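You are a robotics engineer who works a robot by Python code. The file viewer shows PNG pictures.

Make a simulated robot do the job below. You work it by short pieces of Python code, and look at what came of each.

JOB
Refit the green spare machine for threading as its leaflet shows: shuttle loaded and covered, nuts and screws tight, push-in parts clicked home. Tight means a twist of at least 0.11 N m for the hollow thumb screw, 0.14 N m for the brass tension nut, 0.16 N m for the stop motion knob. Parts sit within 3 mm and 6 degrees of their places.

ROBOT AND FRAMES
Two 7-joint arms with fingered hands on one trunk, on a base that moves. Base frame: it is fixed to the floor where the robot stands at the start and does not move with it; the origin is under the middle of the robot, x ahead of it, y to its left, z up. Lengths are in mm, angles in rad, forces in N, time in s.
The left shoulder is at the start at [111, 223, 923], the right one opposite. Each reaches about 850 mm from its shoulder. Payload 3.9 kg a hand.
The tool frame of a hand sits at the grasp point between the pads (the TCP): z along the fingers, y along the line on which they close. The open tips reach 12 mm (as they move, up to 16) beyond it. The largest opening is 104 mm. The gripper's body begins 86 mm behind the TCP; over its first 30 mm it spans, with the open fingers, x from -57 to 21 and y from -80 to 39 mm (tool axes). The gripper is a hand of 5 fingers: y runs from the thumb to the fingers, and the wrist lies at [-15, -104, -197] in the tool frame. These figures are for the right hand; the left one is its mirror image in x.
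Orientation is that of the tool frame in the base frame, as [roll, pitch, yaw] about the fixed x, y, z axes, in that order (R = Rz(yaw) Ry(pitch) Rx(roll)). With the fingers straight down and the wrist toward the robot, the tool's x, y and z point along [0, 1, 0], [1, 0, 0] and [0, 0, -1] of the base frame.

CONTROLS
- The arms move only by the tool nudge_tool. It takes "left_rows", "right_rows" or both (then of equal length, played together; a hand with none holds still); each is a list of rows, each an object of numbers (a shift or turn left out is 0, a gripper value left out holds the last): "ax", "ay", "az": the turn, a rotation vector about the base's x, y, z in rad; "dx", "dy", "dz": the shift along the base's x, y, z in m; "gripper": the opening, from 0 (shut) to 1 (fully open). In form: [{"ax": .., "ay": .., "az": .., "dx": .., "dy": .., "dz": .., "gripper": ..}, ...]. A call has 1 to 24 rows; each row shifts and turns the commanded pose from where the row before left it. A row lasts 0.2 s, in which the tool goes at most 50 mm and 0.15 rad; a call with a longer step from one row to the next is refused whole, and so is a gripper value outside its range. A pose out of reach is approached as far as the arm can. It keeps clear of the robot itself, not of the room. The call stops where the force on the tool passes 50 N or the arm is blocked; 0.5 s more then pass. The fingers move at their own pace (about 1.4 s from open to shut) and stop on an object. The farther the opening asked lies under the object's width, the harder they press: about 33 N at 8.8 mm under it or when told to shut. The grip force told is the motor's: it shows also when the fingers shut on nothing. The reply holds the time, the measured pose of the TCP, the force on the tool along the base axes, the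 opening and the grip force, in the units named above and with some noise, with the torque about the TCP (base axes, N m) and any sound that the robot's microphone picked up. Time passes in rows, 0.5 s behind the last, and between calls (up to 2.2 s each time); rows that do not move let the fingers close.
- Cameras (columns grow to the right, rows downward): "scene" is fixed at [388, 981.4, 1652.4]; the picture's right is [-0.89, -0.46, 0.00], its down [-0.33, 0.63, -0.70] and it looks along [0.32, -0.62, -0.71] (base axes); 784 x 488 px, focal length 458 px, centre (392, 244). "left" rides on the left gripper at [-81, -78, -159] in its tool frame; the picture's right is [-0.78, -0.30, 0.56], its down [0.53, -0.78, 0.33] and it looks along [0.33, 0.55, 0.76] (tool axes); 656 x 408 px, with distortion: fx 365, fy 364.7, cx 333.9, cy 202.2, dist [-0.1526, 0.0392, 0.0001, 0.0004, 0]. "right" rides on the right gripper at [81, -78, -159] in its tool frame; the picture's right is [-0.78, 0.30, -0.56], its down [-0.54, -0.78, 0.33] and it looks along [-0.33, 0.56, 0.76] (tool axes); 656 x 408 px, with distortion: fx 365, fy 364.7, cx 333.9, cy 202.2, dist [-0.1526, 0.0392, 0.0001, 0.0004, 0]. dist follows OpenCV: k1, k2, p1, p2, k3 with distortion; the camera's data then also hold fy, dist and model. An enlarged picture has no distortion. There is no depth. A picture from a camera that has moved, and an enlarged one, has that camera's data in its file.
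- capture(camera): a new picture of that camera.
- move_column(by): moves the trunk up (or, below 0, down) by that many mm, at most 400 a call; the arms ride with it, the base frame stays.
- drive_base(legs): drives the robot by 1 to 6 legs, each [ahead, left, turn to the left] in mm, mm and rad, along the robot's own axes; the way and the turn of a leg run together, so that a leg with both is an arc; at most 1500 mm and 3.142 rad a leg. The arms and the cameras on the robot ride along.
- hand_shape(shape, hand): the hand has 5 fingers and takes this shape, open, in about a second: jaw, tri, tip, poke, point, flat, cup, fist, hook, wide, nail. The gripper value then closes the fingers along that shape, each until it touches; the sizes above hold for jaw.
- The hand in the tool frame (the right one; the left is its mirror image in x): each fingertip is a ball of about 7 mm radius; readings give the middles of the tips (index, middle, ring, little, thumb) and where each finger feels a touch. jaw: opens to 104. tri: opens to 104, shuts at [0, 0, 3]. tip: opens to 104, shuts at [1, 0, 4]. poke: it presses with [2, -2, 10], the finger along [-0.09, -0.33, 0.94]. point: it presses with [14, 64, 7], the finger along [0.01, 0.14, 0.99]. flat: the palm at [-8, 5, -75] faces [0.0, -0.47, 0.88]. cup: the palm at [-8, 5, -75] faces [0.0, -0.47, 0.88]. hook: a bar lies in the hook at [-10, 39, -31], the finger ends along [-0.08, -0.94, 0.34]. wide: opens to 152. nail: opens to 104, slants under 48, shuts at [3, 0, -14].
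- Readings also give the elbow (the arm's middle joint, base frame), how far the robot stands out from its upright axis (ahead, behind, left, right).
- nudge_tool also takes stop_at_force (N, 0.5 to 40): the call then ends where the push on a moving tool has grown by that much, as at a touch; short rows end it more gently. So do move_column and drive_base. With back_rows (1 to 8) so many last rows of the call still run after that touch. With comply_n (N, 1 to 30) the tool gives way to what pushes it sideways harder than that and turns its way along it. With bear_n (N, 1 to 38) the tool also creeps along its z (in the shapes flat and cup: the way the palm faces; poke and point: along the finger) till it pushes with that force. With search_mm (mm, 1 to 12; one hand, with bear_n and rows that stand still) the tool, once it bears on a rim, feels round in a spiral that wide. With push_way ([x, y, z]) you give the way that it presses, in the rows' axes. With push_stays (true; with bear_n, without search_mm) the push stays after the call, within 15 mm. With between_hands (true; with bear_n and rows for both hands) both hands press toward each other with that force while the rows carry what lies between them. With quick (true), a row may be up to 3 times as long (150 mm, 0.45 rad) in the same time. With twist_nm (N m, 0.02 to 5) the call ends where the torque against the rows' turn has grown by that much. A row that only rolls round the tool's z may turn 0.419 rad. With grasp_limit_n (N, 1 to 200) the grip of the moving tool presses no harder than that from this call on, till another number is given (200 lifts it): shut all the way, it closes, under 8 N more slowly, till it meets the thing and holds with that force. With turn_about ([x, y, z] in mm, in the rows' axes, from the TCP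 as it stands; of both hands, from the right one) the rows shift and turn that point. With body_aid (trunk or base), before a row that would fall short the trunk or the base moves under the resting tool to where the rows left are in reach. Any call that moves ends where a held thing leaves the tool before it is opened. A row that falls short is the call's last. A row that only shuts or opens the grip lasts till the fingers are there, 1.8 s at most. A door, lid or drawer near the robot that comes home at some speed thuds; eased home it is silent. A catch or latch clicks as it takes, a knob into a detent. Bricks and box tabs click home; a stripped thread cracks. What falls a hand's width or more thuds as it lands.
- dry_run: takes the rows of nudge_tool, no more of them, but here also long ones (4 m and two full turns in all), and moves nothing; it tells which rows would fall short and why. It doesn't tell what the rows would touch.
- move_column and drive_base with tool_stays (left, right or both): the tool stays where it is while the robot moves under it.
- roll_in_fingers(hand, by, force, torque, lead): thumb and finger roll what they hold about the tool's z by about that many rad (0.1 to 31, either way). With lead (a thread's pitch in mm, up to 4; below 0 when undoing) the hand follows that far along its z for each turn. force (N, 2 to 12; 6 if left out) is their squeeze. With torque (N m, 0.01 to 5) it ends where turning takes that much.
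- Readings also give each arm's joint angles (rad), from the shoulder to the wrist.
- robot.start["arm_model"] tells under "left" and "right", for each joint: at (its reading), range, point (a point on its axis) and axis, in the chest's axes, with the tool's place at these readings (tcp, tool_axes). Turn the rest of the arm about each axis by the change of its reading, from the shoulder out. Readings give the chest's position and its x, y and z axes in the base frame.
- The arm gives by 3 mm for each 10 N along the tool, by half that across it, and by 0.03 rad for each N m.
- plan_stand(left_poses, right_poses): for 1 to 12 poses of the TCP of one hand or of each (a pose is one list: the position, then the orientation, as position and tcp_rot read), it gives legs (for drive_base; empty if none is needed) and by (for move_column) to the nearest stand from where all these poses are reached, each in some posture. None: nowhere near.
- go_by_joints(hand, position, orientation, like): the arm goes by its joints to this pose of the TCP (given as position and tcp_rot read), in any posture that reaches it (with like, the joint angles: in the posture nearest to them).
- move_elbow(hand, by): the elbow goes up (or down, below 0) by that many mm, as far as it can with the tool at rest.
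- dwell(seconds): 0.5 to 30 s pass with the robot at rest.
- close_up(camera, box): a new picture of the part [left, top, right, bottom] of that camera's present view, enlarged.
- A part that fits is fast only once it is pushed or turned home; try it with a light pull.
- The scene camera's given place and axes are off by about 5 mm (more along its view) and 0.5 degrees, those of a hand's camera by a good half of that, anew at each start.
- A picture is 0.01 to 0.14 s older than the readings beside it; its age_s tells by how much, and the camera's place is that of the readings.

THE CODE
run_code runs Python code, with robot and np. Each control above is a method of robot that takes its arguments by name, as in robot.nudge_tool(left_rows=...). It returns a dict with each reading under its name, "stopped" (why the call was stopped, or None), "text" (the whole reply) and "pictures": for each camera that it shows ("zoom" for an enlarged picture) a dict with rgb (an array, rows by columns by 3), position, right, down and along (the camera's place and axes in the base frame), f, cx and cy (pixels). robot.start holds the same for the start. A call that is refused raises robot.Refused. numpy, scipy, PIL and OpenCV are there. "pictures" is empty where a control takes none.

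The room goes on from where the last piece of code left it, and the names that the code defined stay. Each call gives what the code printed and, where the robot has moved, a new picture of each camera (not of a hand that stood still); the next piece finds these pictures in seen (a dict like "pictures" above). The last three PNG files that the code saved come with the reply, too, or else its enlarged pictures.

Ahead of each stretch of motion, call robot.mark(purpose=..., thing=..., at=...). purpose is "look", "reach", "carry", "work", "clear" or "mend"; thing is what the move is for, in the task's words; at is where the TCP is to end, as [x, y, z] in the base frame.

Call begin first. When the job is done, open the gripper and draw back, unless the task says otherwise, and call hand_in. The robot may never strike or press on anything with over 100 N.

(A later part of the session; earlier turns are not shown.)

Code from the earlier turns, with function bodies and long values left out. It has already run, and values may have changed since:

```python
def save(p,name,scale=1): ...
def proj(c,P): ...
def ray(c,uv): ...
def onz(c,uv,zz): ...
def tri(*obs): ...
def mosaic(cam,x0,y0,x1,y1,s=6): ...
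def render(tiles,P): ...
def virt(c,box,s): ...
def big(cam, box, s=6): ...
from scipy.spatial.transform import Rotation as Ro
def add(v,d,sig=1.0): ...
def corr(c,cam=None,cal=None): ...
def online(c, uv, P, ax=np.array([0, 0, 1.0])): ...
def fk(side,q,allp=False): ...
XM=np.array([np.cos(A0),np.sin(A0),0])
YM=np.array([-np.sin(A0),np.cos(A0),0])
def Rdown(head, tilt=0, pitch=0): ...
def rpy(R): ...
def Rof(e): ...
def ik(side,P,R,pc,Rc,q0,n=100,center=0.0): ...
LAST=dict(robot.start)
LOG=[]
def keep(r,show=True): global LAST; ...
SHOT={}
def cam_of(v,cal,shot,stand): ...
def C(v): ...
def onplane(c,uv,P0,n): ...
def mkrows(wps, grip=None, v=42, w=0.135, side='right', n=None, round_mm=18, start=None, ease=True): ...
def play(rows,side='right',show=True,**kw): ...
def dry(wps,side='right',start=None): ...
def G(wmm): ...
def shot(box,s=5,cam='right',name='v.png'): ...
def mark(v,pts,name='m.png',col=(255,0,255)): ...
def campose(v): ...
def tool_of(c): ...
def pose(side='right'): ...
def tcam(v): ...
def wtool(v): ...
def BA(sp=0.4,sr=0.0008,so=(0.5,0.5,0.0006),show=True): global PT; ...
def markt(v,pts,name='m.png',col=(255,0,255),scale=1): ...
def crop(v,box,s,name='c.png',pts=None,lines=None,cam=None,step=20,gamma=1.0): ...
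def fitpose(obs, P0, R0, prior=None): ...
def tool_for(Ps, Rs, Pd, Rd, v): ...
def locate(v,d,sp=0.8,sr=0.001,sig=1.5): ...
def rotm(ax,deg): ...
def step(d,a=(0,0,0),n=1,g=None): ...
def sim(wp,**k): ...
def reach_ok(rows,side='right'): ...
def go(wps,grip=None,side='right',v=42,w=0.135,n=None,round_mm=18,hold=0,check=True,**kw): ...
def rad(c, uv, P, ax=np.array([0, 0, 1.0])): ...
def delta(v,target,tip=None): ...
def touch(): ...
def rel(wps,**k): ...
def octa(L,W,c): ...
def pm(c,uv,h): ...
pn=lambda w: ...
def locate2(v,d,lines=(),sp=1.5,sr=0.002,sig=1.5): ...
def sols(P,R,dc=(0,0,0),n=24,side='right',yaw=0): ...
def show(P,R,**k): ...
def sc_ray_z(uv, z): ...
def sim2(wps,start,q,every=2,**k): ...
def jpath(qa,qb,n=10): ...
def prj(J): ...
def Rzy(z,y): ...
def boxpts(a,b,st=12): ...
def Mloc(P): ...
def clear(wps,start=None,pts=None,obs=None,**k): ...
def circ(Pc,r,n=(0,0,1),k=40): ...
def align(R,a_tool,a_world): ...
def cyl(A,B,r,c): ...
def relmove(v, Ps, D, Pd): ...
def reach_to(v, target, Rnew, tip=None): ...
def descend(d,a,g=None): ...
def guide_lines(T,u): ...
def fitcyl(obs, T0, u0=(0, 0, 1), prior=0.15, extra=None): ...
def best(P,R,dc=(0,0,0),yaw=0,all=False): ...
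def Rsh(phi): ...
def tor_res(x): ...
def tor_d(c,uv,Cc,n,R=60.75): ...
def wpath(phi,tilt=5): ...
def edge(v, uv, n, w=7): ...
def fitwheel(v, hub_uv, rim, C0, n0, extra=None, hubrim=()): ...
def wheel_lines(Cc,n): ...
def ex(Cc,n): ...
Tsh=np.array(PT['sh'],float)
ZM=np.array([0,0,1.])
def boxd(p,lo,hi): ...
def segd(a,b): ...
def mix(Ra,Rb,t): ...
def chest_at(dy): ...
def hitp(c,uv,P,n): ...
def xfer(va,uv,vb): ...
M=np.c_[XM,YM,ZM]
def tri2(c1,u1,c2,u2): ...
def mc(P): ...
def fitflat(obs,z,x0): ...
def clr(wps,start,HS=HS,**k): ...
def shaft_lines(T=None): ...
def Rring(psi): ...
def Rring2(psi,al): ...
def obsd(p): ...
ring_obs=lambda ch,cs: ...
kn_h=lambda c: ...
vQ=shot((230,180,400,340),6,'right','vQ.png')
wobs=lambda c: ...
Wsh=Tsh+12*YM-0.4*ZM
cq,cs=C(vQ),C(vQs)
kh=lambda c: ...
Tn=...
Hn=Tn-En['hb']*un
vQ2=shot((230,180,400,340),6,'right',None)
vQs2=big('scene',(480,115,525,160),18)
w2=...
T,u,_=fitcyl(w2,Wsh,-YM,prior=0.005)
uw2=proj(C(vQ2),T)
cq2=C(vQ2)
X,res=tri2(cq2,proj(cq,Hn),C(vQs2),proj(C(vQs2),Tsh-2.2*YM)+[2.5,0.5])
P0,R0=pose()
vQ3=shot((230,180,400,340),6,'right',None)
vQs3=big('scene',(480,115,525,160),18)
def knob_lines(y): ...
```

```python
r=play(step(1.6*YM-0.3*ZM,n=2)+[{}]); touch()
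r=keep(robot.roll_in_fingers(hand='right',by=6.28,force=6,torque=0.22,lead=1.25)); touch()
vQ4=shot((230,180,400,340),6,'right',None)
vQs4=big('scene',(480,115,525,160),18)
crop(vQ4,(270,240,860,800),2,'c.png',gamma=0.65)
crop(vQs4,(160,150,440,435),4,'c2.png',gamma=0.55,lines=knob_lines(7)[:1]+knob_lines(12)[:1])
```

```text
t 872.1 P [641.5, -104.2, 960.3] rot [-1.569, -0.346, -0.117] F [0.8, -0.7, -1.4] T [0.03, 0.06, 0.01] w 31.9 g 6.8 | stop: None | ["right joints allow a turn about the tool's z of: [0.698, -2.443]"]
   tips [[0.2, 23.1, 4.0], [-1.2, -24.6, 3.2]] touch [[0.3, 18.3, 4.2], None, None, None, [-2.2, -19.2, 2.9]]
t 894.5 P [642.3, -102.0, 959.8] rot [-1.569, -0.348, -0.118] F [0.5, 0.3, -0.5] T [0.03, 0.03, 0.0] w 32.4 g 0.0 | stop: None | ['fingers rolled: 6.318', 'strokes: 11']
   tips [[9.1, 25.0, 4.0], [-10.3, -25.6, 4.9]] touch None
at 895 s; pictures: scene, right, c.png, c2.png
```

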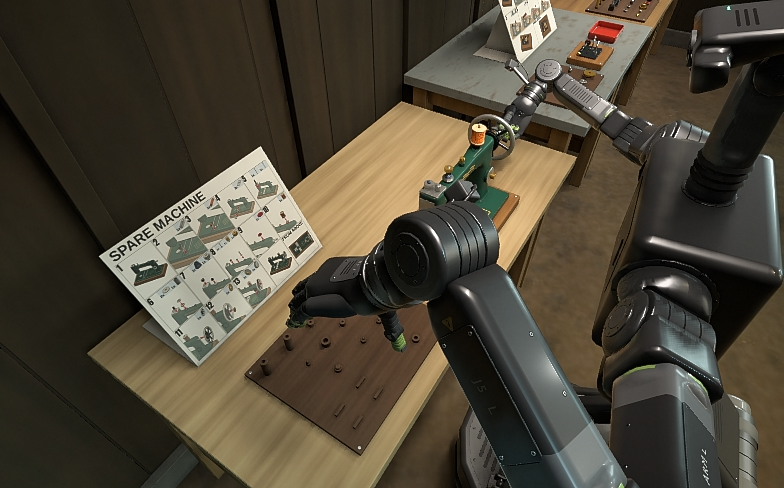

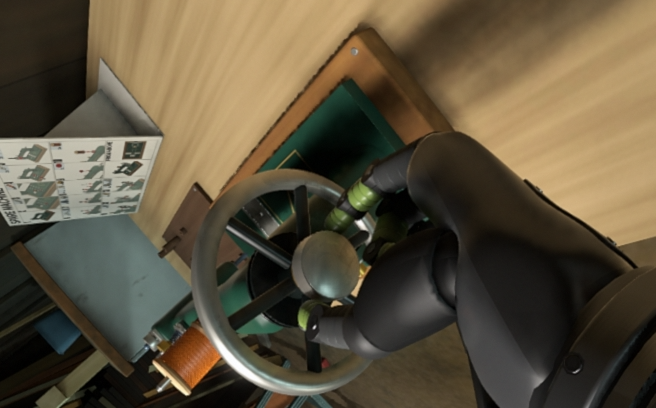

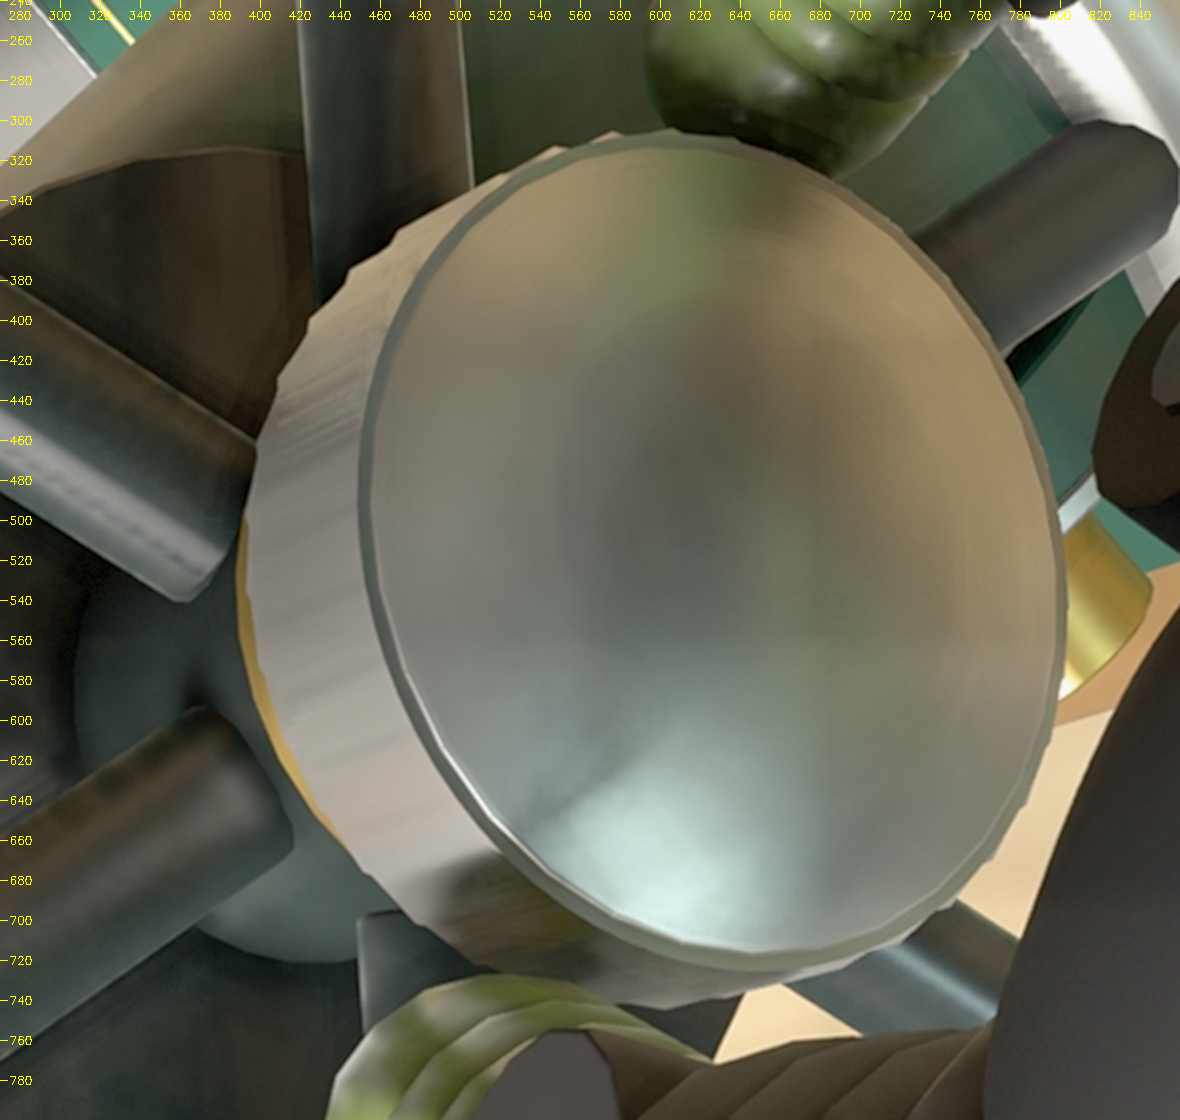

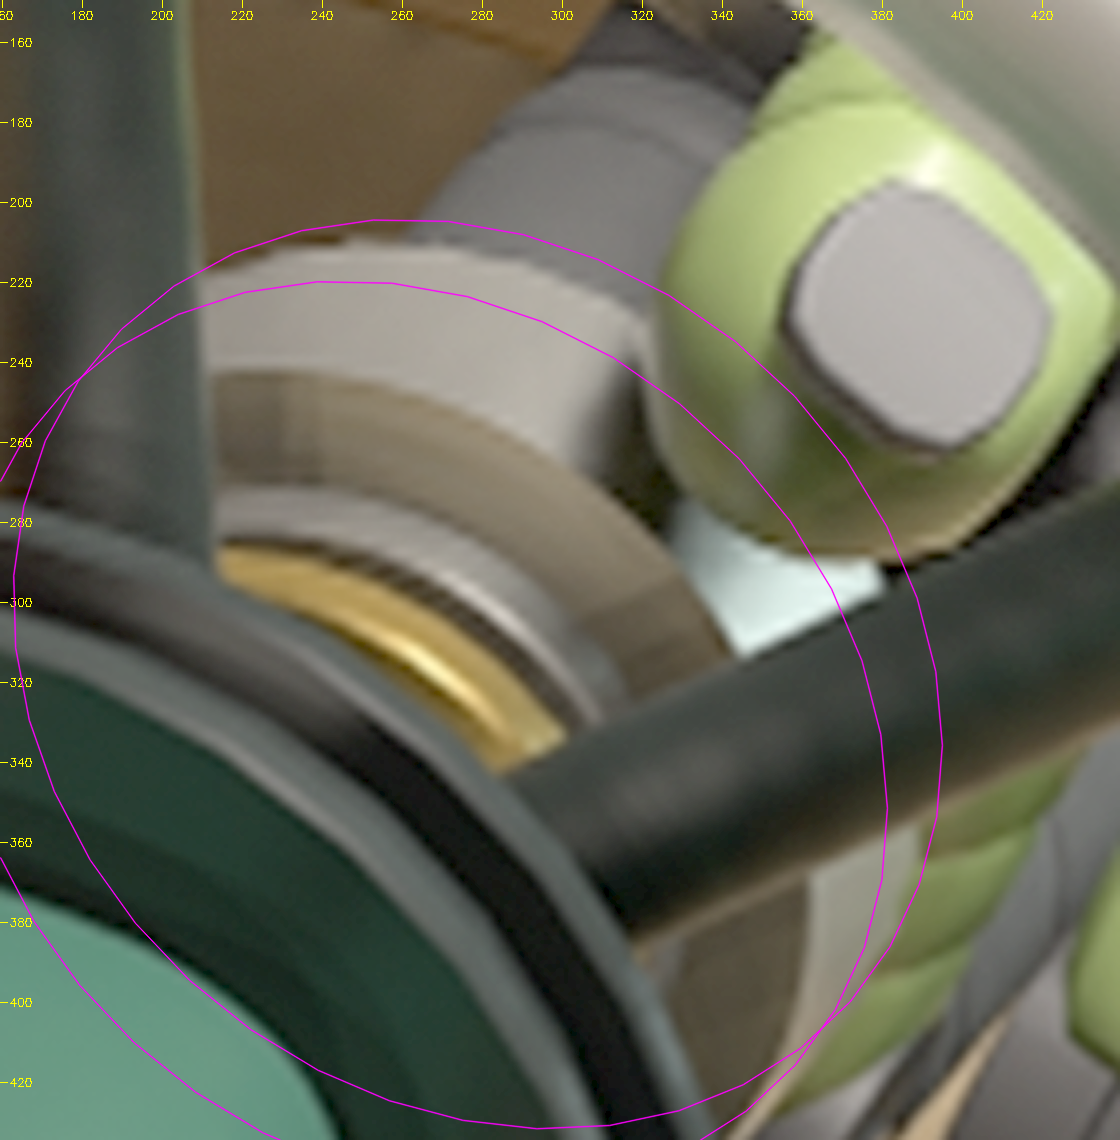

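```python
r=keep(robot.roll_in_fingers(hand='right',by=20,force=6,torque=0.22,lead=1.4)); touch()
vQ5=shot((230,180,400,340),6,'right',None)
vQs5=big('scene',(480,115,525,160),18)
crop(vQ5,(270,240,860,800),2,'c.png',gamma=0.65)
crop(vQs5,(160,150,440,435),4,'c2.png',gamma=0.55,lines=knob_lines(7)[:1]+knob_lines(12)[:1])
```

```text
t 964.0 P [645.7, -98.0, 962.8] rot [-1.572, -0.001, -0.123] F [-0.5, 0.0, -0.4] T [0.0, 0.05, -0.02] w 41.7 g 0.0 | stop: None | ['fingers rolled: 16.965', 'strokes: 22']
   tips [[0.4, 28.9, 4.3], [0.1, -29.0, 2.8]] touch None
at 964 s; pictures: scene, right, c.png, c2.png
```

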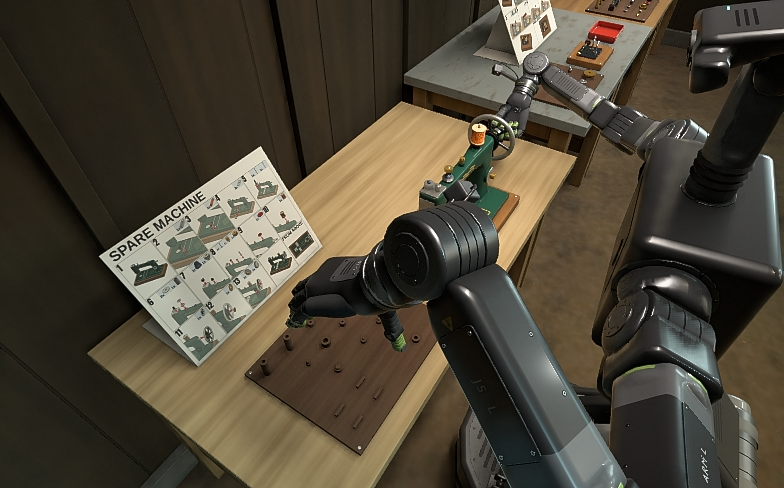

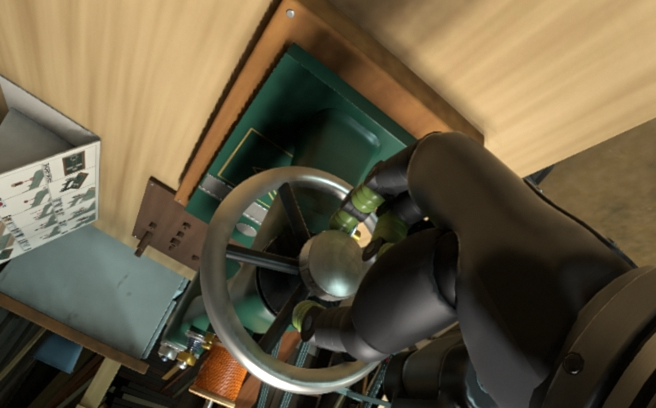

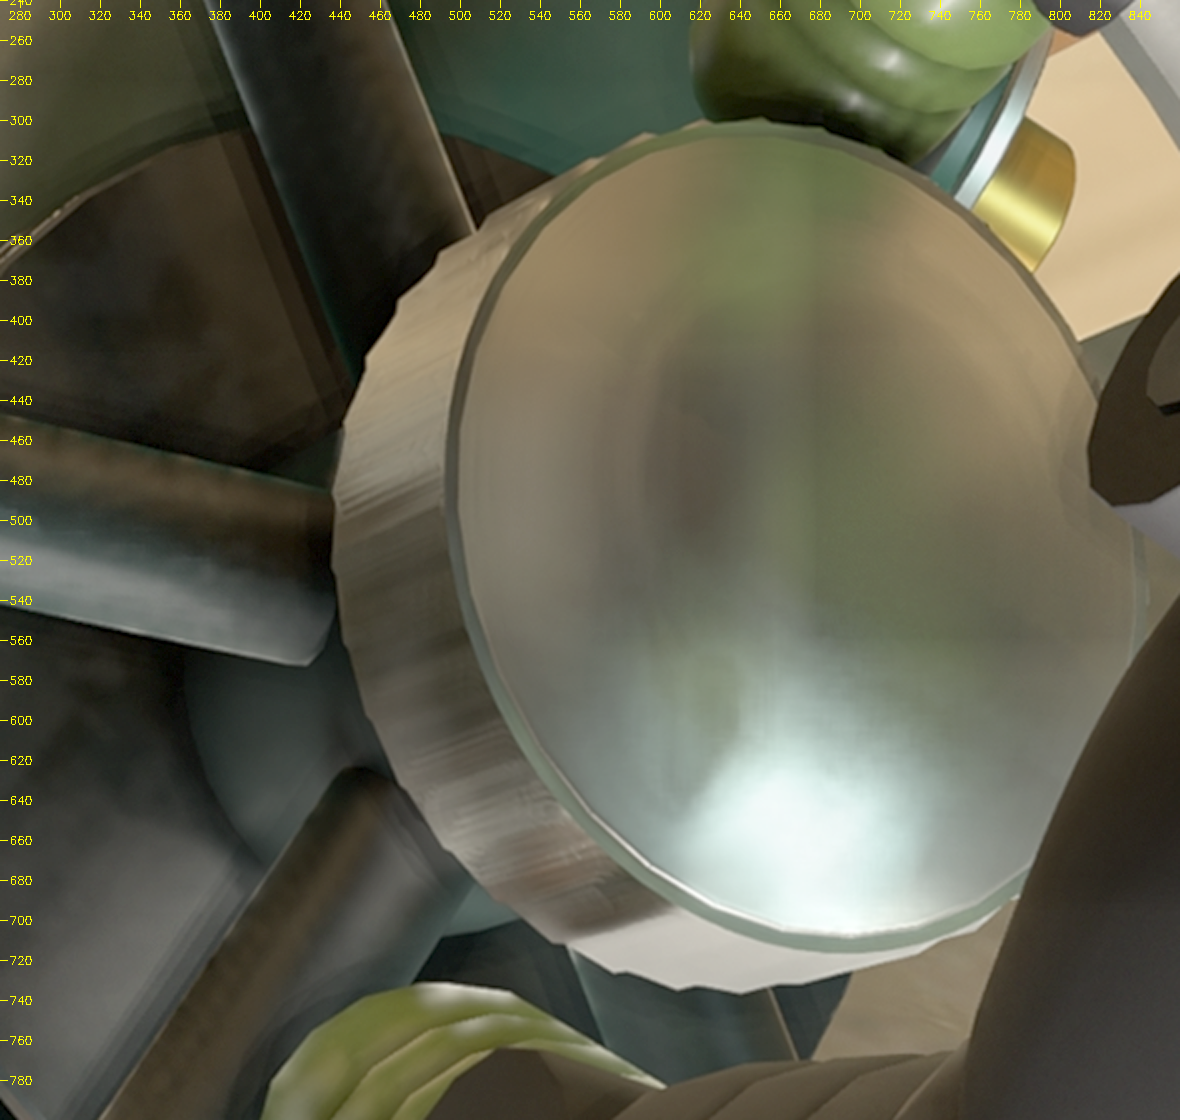

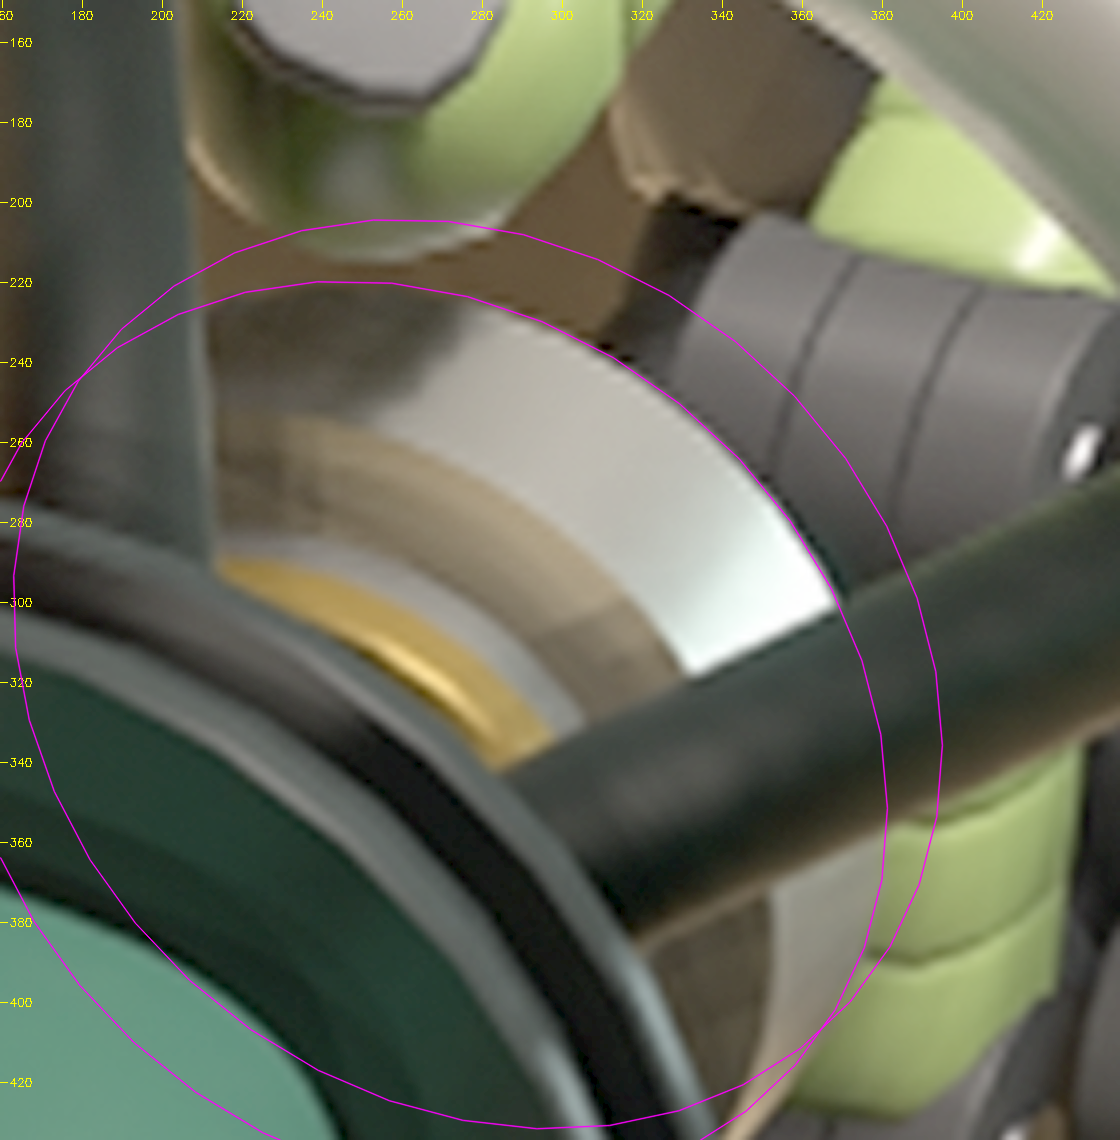

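```python
print(LOG[-1]['text'])
Pw,Rw=wtool(vQ5); c5=C(vQ5)
o5=[(c5,'c',0,'R',[(493,480),(505,405),(540,345),(595,311),(650,300),(720,320),(775,360),(808,410),(845,540),(760,694),(700,716),(630,704),(565,658),(515,580)]),
    (c5,'c','t','R',[(436,510),(447,440),(476,382),(447,580),(485,660),(545,712),(640,736)])]
T5,u5,E5=fitcyl(o5,Tsh-1.4*YM,-YM,prior=0.01,extra=dict(R=(18.86,.03),t=(10.4,.2)))
print('knob in tool',(Rw.T@(T5-Pw)).round(2),(Rw.T@u5).round(3))
u=proj(c5,T5); locate2(vQ5,[(Tsh-1.4*YM,u)]*3,sp=2,sr=0.001); Pw,Rw=wtool(vQ5); print('by ray',(Rw.T@(Tsh-1.4*YM-Pw)).round(2))
cs=C(vQs5); tT=Pw+Rw@np.array(LAST['right_fingertips'][4]); print(proj(cs,tT))
save(vQs5,'c2.png')
```

```text
clock: 964.0
left_position: [573.7, 721.5, 1183.1]
left_tcp_rot: [-3.141, 0.001, 1.57]
left_wrist_force: [0.5, -0.6, -0.6]
left_mean force: [-0.12, 0.08, -0.14]
left_ft_torque: [0.02, 0.02, 0.02]
left_grip_width: 103.8
left_gripper_force: 0.0
left_shape: jaw
left_fingertips: [[-6.6, 57.7, 2.4], [10.9, 58.6, 4.1], [27.6, 59.1, 0.4], [42.6, 57.0, -19.1], [0.0, -59.1, 2.5]]
left_joint angles: [0.349, 1.812, 0.356, 2.007, 1.775, -1.471, 0.511]
left_elbow: [239.9, 865.5, 1238.0]
right_position: [645.7, -98.0, 962.8]
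right_tcp_rot: [-1.572, -0.001, -0.123]
right_wrist_force: [-0.5, 0.0, -0.4]
right_mean force: [1.39, -0.05, -0.54]
right_ft_torque: [0.0, 0.05, -0.02]
right_grip_width: 41.7
right_gripper_force: 0.0
right_shape: tip
right_fingertips: [[0.4, 28.9, 4.3], [-8.6, -3.9, -47.2], [-25.6, -7.3, -56.0], [-35.8, -8.3, -61.3], [0.1, -29.0, 2.8]]
right_joint angles: [0.511, 1.056, -0.033, 1.185, 1.906, -1.864, 1.625]
right_elbow: [330.1, -180.5, 1014.7]
trunk travel left (down, up): [-267.0, 124.0]
robot x, y, heading: [213.2, 329.1, 0.001]
stands out: [446.0, 386.0, 613.0, 675.0]
chest position: [203.0, 327.4, 1152.6]
chest axes: [[0.9984, -0.0019, -0.0567], [0.0019, 1.0, 0.0003], [0.0567, -0.0004, 0.9984]]
fingers rolled: 16.965
strokes: 22
T [642.59 -98.01 959.79] u [-0.098 -0.995  0.   ] {'R': 18.86, 't': 10.58} res [-0.03 -0.02  0.04 -0.2   0.05  0.05  0.21 -0.1   0.09 -0.52 -0.09  0.06  0.03 -0.1  -0.11 -0.14  0.13 -0.08  0.25  0.18  0.26]
knob in tool [-3.74  3.96 -1.13] [ 0.027  0.002 -1.   ]
shot [ 1.3642  1.5542 -0.2796 -0.0001  0.0001 -0.    ] res px [0. 0. 0. 0. 0. 0.]
by ray [-3.74  3.96 -1.13]
[263.08100815 144.63562047]
at 964 s; pictures: c2.png
```

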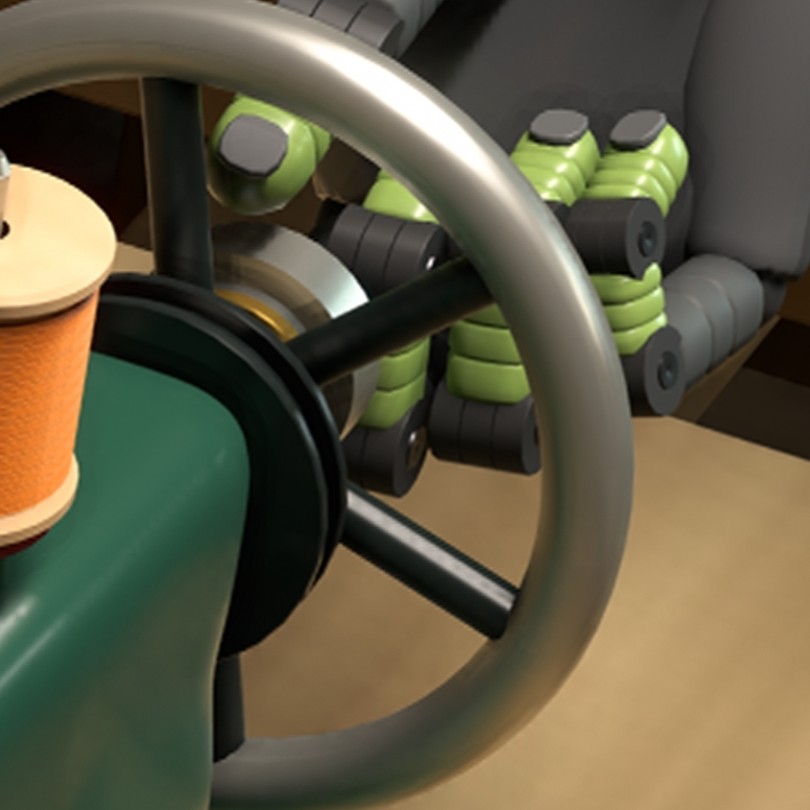

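```python
P0,R0=pose(); q0=np.array(LAST['right_joint angles'])
Kc=Tsh-1.4*YM
Rt=Rsh(55); tipn=np.array([0.3,-0.4,-1.2])   # knob's outer rim centre in the tool frame
d=Kc-Rt@tipn-Pw; a=Ro.from_matrix(Rt@Rw.T).as_rotvec(); print((d@M).round(1),a.round(3))
st,q=sim2([(P0+d,Rt)],(P0,R0),q0,every=2)
sim2([(P0+d,Rsh(95))],st,q,every=2)
print(robot.dry_run(right_rows=step(d,a,n=5)+step([0,0,0],0.7*YM,n=6))['text'])
```

```text
[-3.8  0.2 -4.5] [-0.065 -0.605  0.028]
[646. -97. 963.] [ 0.48  1.06 -0.01  1.21  1.91 -1.83  1.6 ] 0.0 [ 325. -182. 1011.]
[645. -97. 962.] [ 0.34  1.05  0.12  1.29  1.91 -1.72  1.44] 0.0 [ 305. -182. 1001.]
[644. -97. 960.] [ 0.22  1.    0.26  1.36  1.91 -1.62  1.26] 0.0 [ 287. -176.  984.]
[643. -97. 959.] [ 0.17  0.96  0.33  1.38  1.9  -1.57  1.15] 0.0 [ 280. -170.  972.]
[643. -97. 959.] [ 0.18  0.98  0.3   1.37  1.9  -1.59  1.19] 0.0 [ 282. -172.  976.]
[643. -97. 959.] [ 0.29  1.04  0.15  1.31  1.92 -1.68  1.37] 0.0 [ 298. -181.  997.]
[643. -97. 959.] [ 0.47  1.07 -0.02  1.21  1.92 -1.82  1.55] 0.0 [ 323. -184. 1012.]
[643. -97. 959.] [ 0.58  1.05 -0.12  1.14  1.91 -1.92  1.66] 0.0 [ 340. -181. 1018.]
every row is in reach
right fingertips at the last pose, as now bent (base frame): [[639.0, -93.0, 929.0], [630.0, -143.0, 963.0], [612.0, -151.0, 967.0], [601.0, -156.0, 969.0], [645.0, -95.0, 987.0]]
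at 964 s; pictures: scene
```

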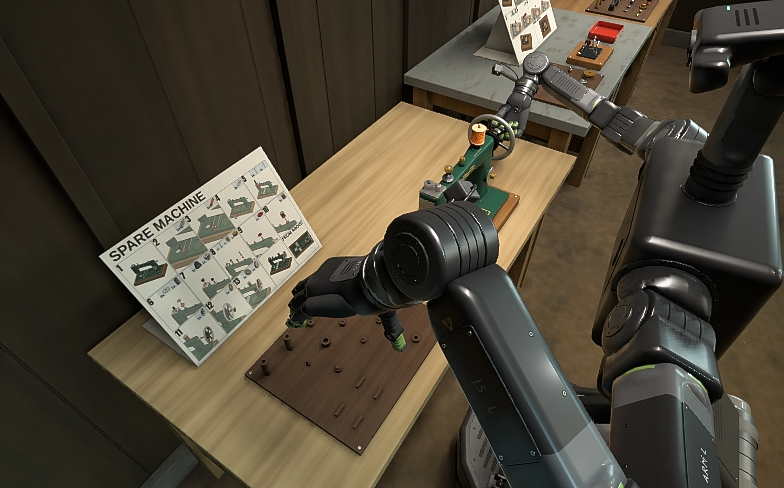

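```python
Rt=Rsh(50); d=Kc-Rt@tipn-Pw; a=Ro.from_matrix(Rt@Rw.T).as_rotvec()
r=play(step(d*0.8,g=G(48))+step(d*0.2,a,n=5)+[{}]); touch()
vQ6=shot((230,180,400,340),6,'right',None)
vQs6=big('scene',(480,115,525,160),18)
crop(vQ6,(270,240,860,800),2,'c.png',gamma=0.65)
Pw,Rw=wtool(vQ6); tT=Pw+Rw@np.array(LAST['right_fingertips'][4])
crop(vQs6,(150,80,520,450),3,'c2.png',gamma=0.55,lines=knob_lines(12)[:1])
```

```text
t 965.9 P [640.7, -98.1, 957.8] rot [-1.574, -0.696, -0.092] F [-0.2, -0.3, -0.1] T [-0.04, 0.05, 0.0] w 46.0 g 0.0 | stop: None | ["right joints allow a turn about the tool's z of: [1.047, -2.094]"]
   tips [[0.4, 30.7, 4.6], [0.2, -31.6, 2.9]] touch None
at 966 s; pictures: scene, right, c.png, c2.png
```

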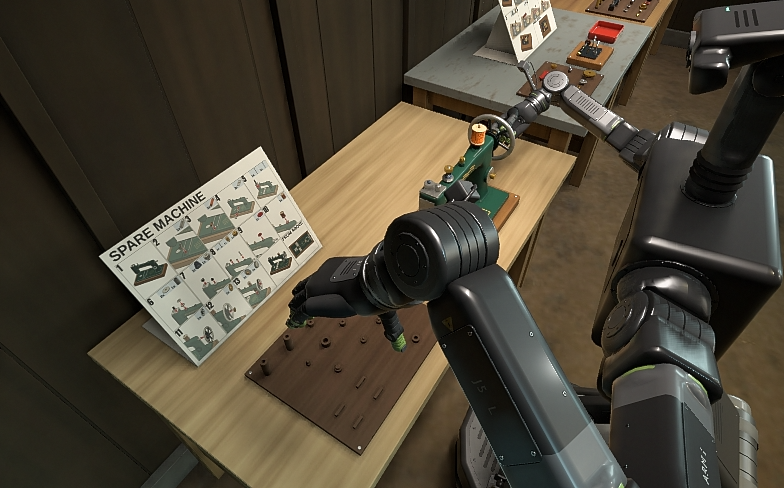

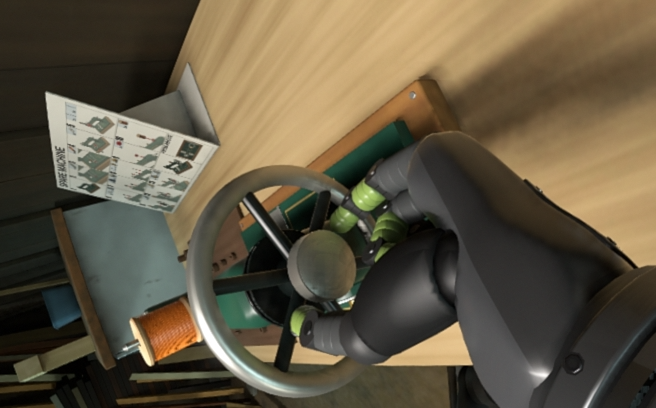

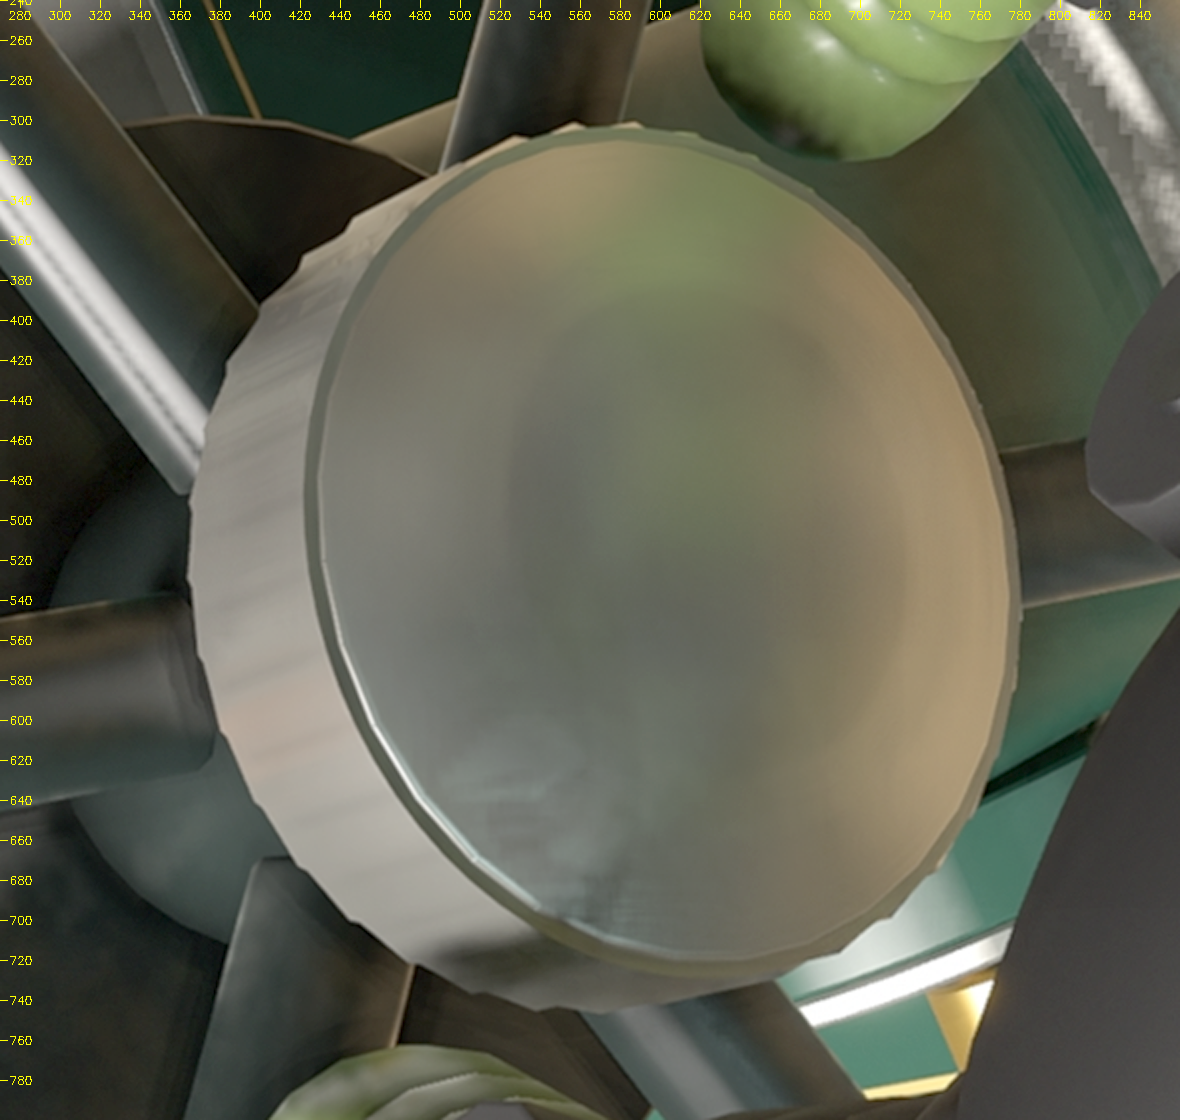

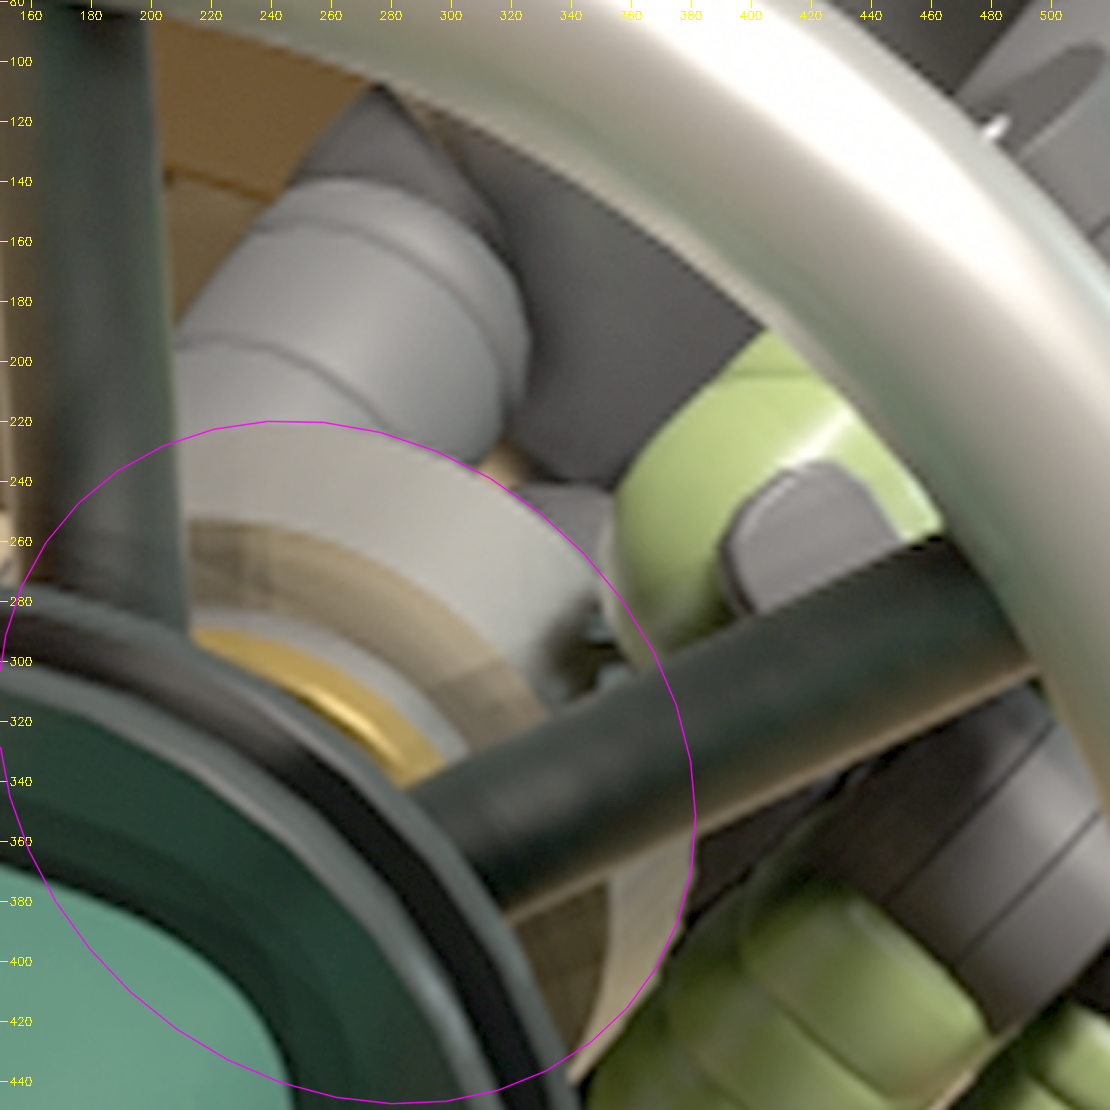

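```python
c6=C(vQ6); Pw,Rw=wtool(vQ6)
o6=[(c6,'c',0,'R',[(422,485),(434,412),(470,350),(525,309),(582,302),(650,318),(705,360),(755,432),(781,540),(768,625),(735,685),(680,721),(620,728),(550,708),(480,648),(438,572)]),
    (c6,'c','t','R',[(364,515),(376,445),(402,388),(372,580),(405,655),(462,716),(560,745)])]
T6,u6,E6=fitcyl(o6,Kc,-YM,prior=0.01,extra=dict(R=(18.86,.03),t=(10.4,.2)))
print('knob in tool',(Rw.T@(T6-Pw)).round(2),(Rw.T@u6).round(3))
u=proj(c6,T6); locate2(vQ6,[(Kc,u)]*3,sp=2,sr=0.001); Pw,Rw=wtool(vQ6); kt=Rw.T@(Kc-Pw); print('by ray',kt.round(2))
cs=C(vQs6); tT=Pw+Rw@np.array([0.2,-31.6,2.9]); print(proj(cs,tT))
# same fit on the centred, held knob for comparison
Pq,Rq=wtool(vQ); T0,u0,_=fitcyl(kh(C(vQ)),Tn,-YM,prior=0.03,extra=dict(R=(18.86,.03),t=(10.4,.2))); print((Rq.T@(T0-Pq)).round(2))
```

```text
T [641.55 -99.78 960.29] u [-0.086 -0.996 -0.018] {'R': 18.86, 't': 10.44} res [ 0.07  0.04 -0.02  0.14 -0.09  0.05 -0.1  -0.11 -0.08 -0.01  0.26  0.1  -0.13 -0.12 -0.11 -0.03 -0.09 -0.18  0.18 -0.01  0.07  0.2  -0.12]
knob in tool [ 2.63 -0.39 -2.01] [-0.005  0.019 -1.   ]
shot [-0.7422  1.3036 -0.2338 -0.0001 -0.      0.    ] res px [-0.  0. -0.  0. -0.  0.]
by ray [ 2.24  0.   -1.24]
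[414.14549295 256.32420066]
T [ 637.13 -119.95  962.67] u [-0.08  -0.997  0.005] {'R': 18.86, 't': 10.39} res [-0.01  0.04 -0.04  0.08 -0.11 -0.11  0.2  -0.08 -0.08  0.06  0.08 -0.09  0.03 -0.08  0.06 -0.07 -0.04  0.1   0.05 -0.01  0.01]
[0.46 0.65 0.05]
at 966 s; pictures: none, as the robot has not moved
```

```python
P0,R0=pose()
r=play(step(R0@np.array([1.9,-0.8,-0.5]))+[{}]+[{'gripper':0}]+[{}]*3,grasp_limit_n=14); touch()
print([l for l in r['text'].split('\n') if l.startswith('right_mean')])
vQ7=shot((230,180,400,340),6,'right',None); crop(vQ7,(270,240,860,800),2,'c.png',gamma=0.65)
```

```text
t 968.2 P [642.5, -97.2, 960.0] rot [-1.573, -0.695, -0.092] F [1.5, 1.4, -0.3] T [0.02, -0.02, 0.03] w 32.3 g 14.3 | stop: None | ["right joints allow a turn about the tool's z of: [1.047, -2.094]"]
   tips [[0.5, 22.0, 4.0], [-0.4, -25.3, 2.9]] touch [[-0.3, 17.5, 3.7], None, None, None, [0.5, -20.6, 3.3]]
['right_mean force: [1.06, 0.28, 0.12]']
at 968 s; pictures: scene, right, c.png
```

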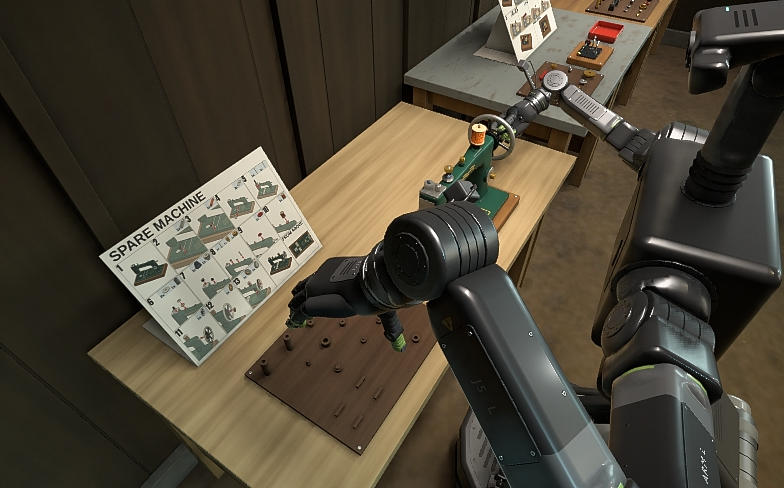

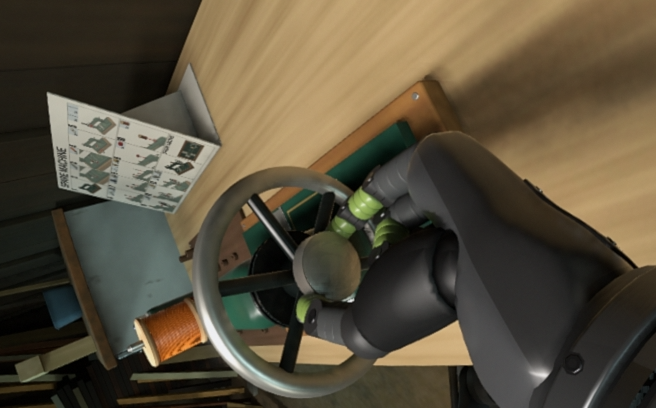

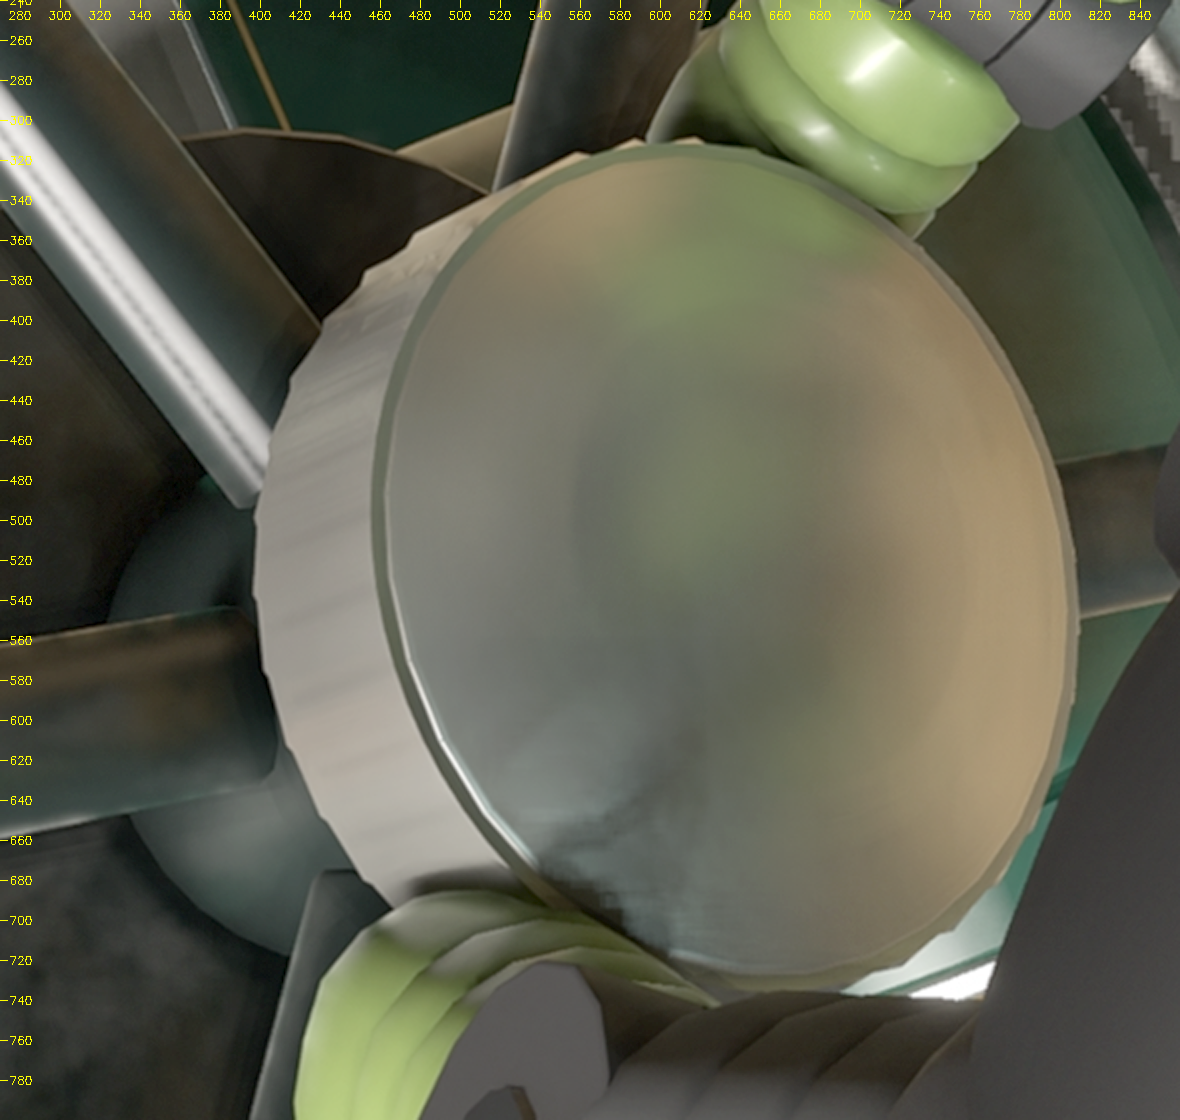

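```python
P0,R0=pose()
r=play(step([0,0,0],0.5*YM,n=20),twist_nm=0.21); touch()
print('turned',Ro.from_matrix(pose()[1]@R0.T).as_rotvec()@YM,'torque about shaft',np.array(LAST['right_ft_torque'])@YM)
vQ8=shot((230,180,400,340),6,'right',None); crop(vQ8,(270,240,860,800),2,'c.png',gamma=0.65)
```

```text
t 974.3 P [642.8, -98.0, 959.7] rot [-1.574, -0.269, -0.09] F [0.6, 1.9, -0.3] T [-0.04, -0.23, -0.02] w 31.5 g 14.0 | stop: stopped in row 19 (right hand): the torque grew by the amount asked; the commanded pose is now the measured one | ["right joints allow a turn about the tool's z of: [0.524, -2.443]", 'stopped in row 19 (right hand): the torque grew by the amount asked; the commanded pose is now the measured one']
   tips [[0.5, 22.1, 4.4], [-0.1, -23.1, 3.4]] touch [[0.1, 17.7, 4.3], None, None, None, [1.2, -18.6, 2.9]]
turned 0.42406822569083835 torque about shaft -0.2327811449062962
at 974 s; pictures: scene, right, c.png
```

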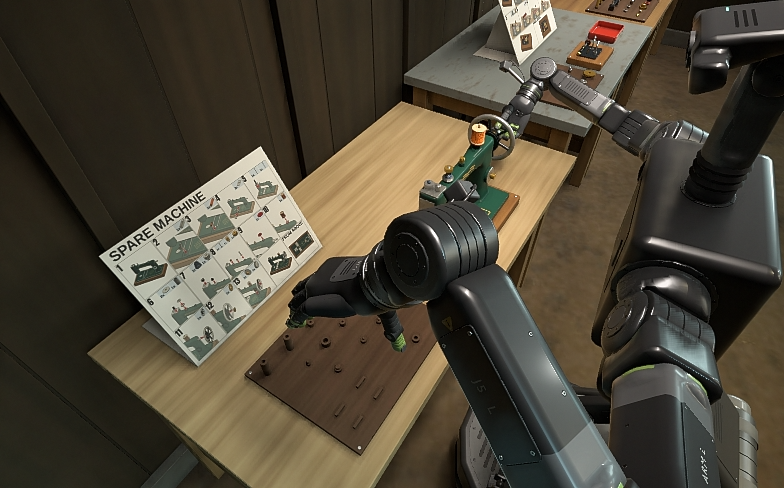

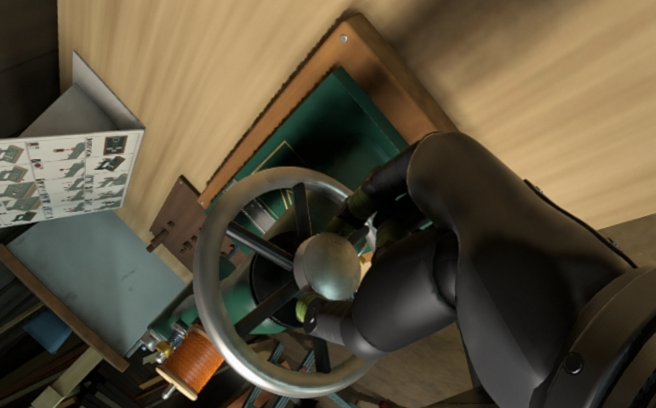

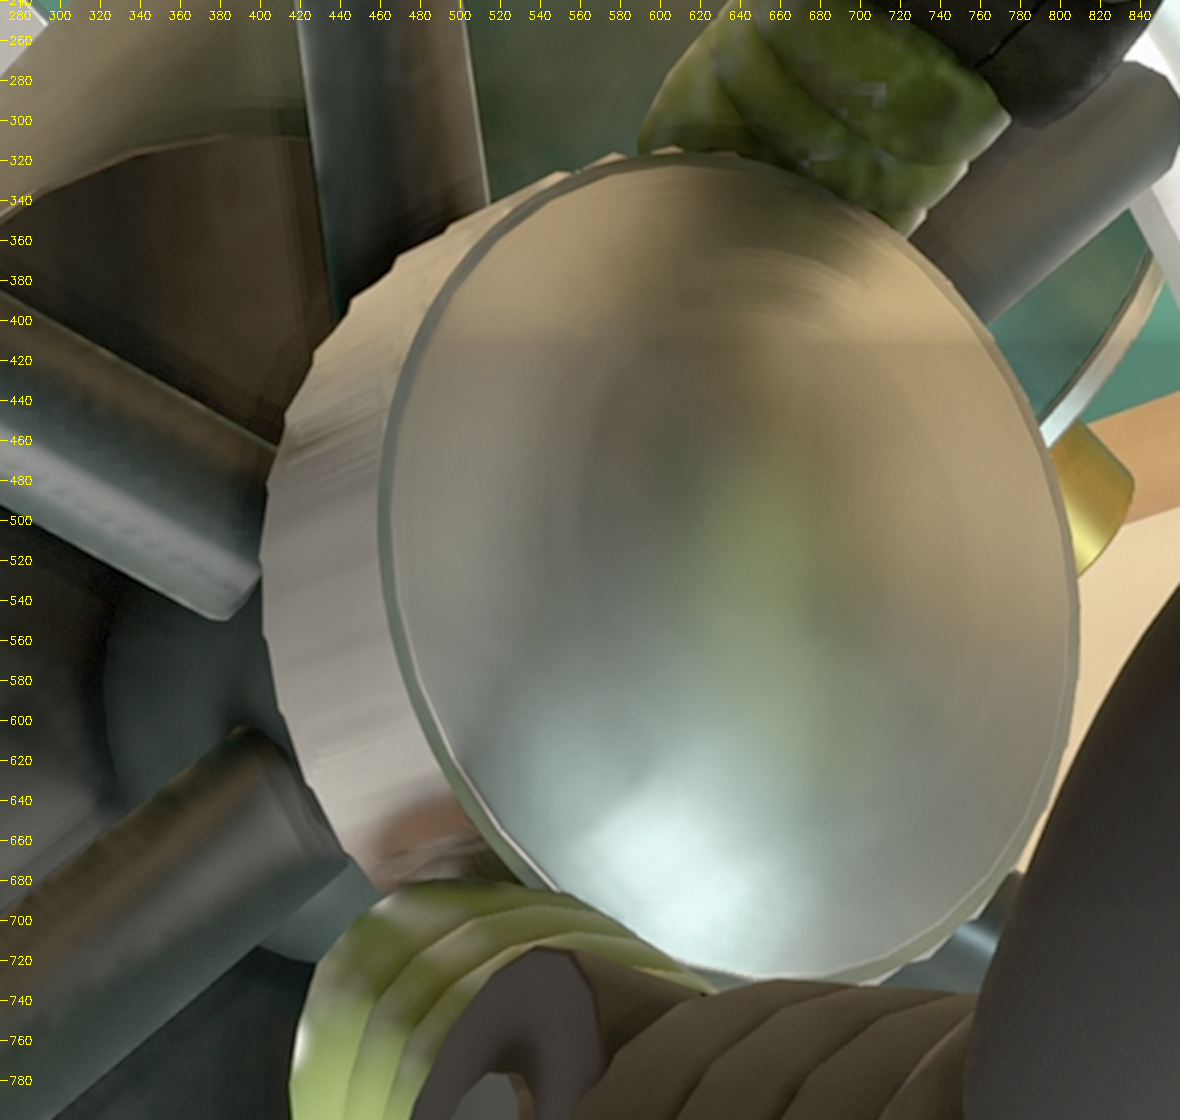

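```python
ts=[]
for i in range(2):
    r=keep(robot.dwell(seconds=0.5),show=False); ts.append(float(np.array(r['right_ft_torque'])@YM))
print(np.round(ts,3),r.get('right_touch'),[l for l in r['text'].split('\n') if 'heard' in l])
```

```text
[-0.211 -0.192] [[-0.7, 17.6, 4.3], None, None, None, [1.0, -18.9, 2.4]] []
at 975 s; pictures: scene
```

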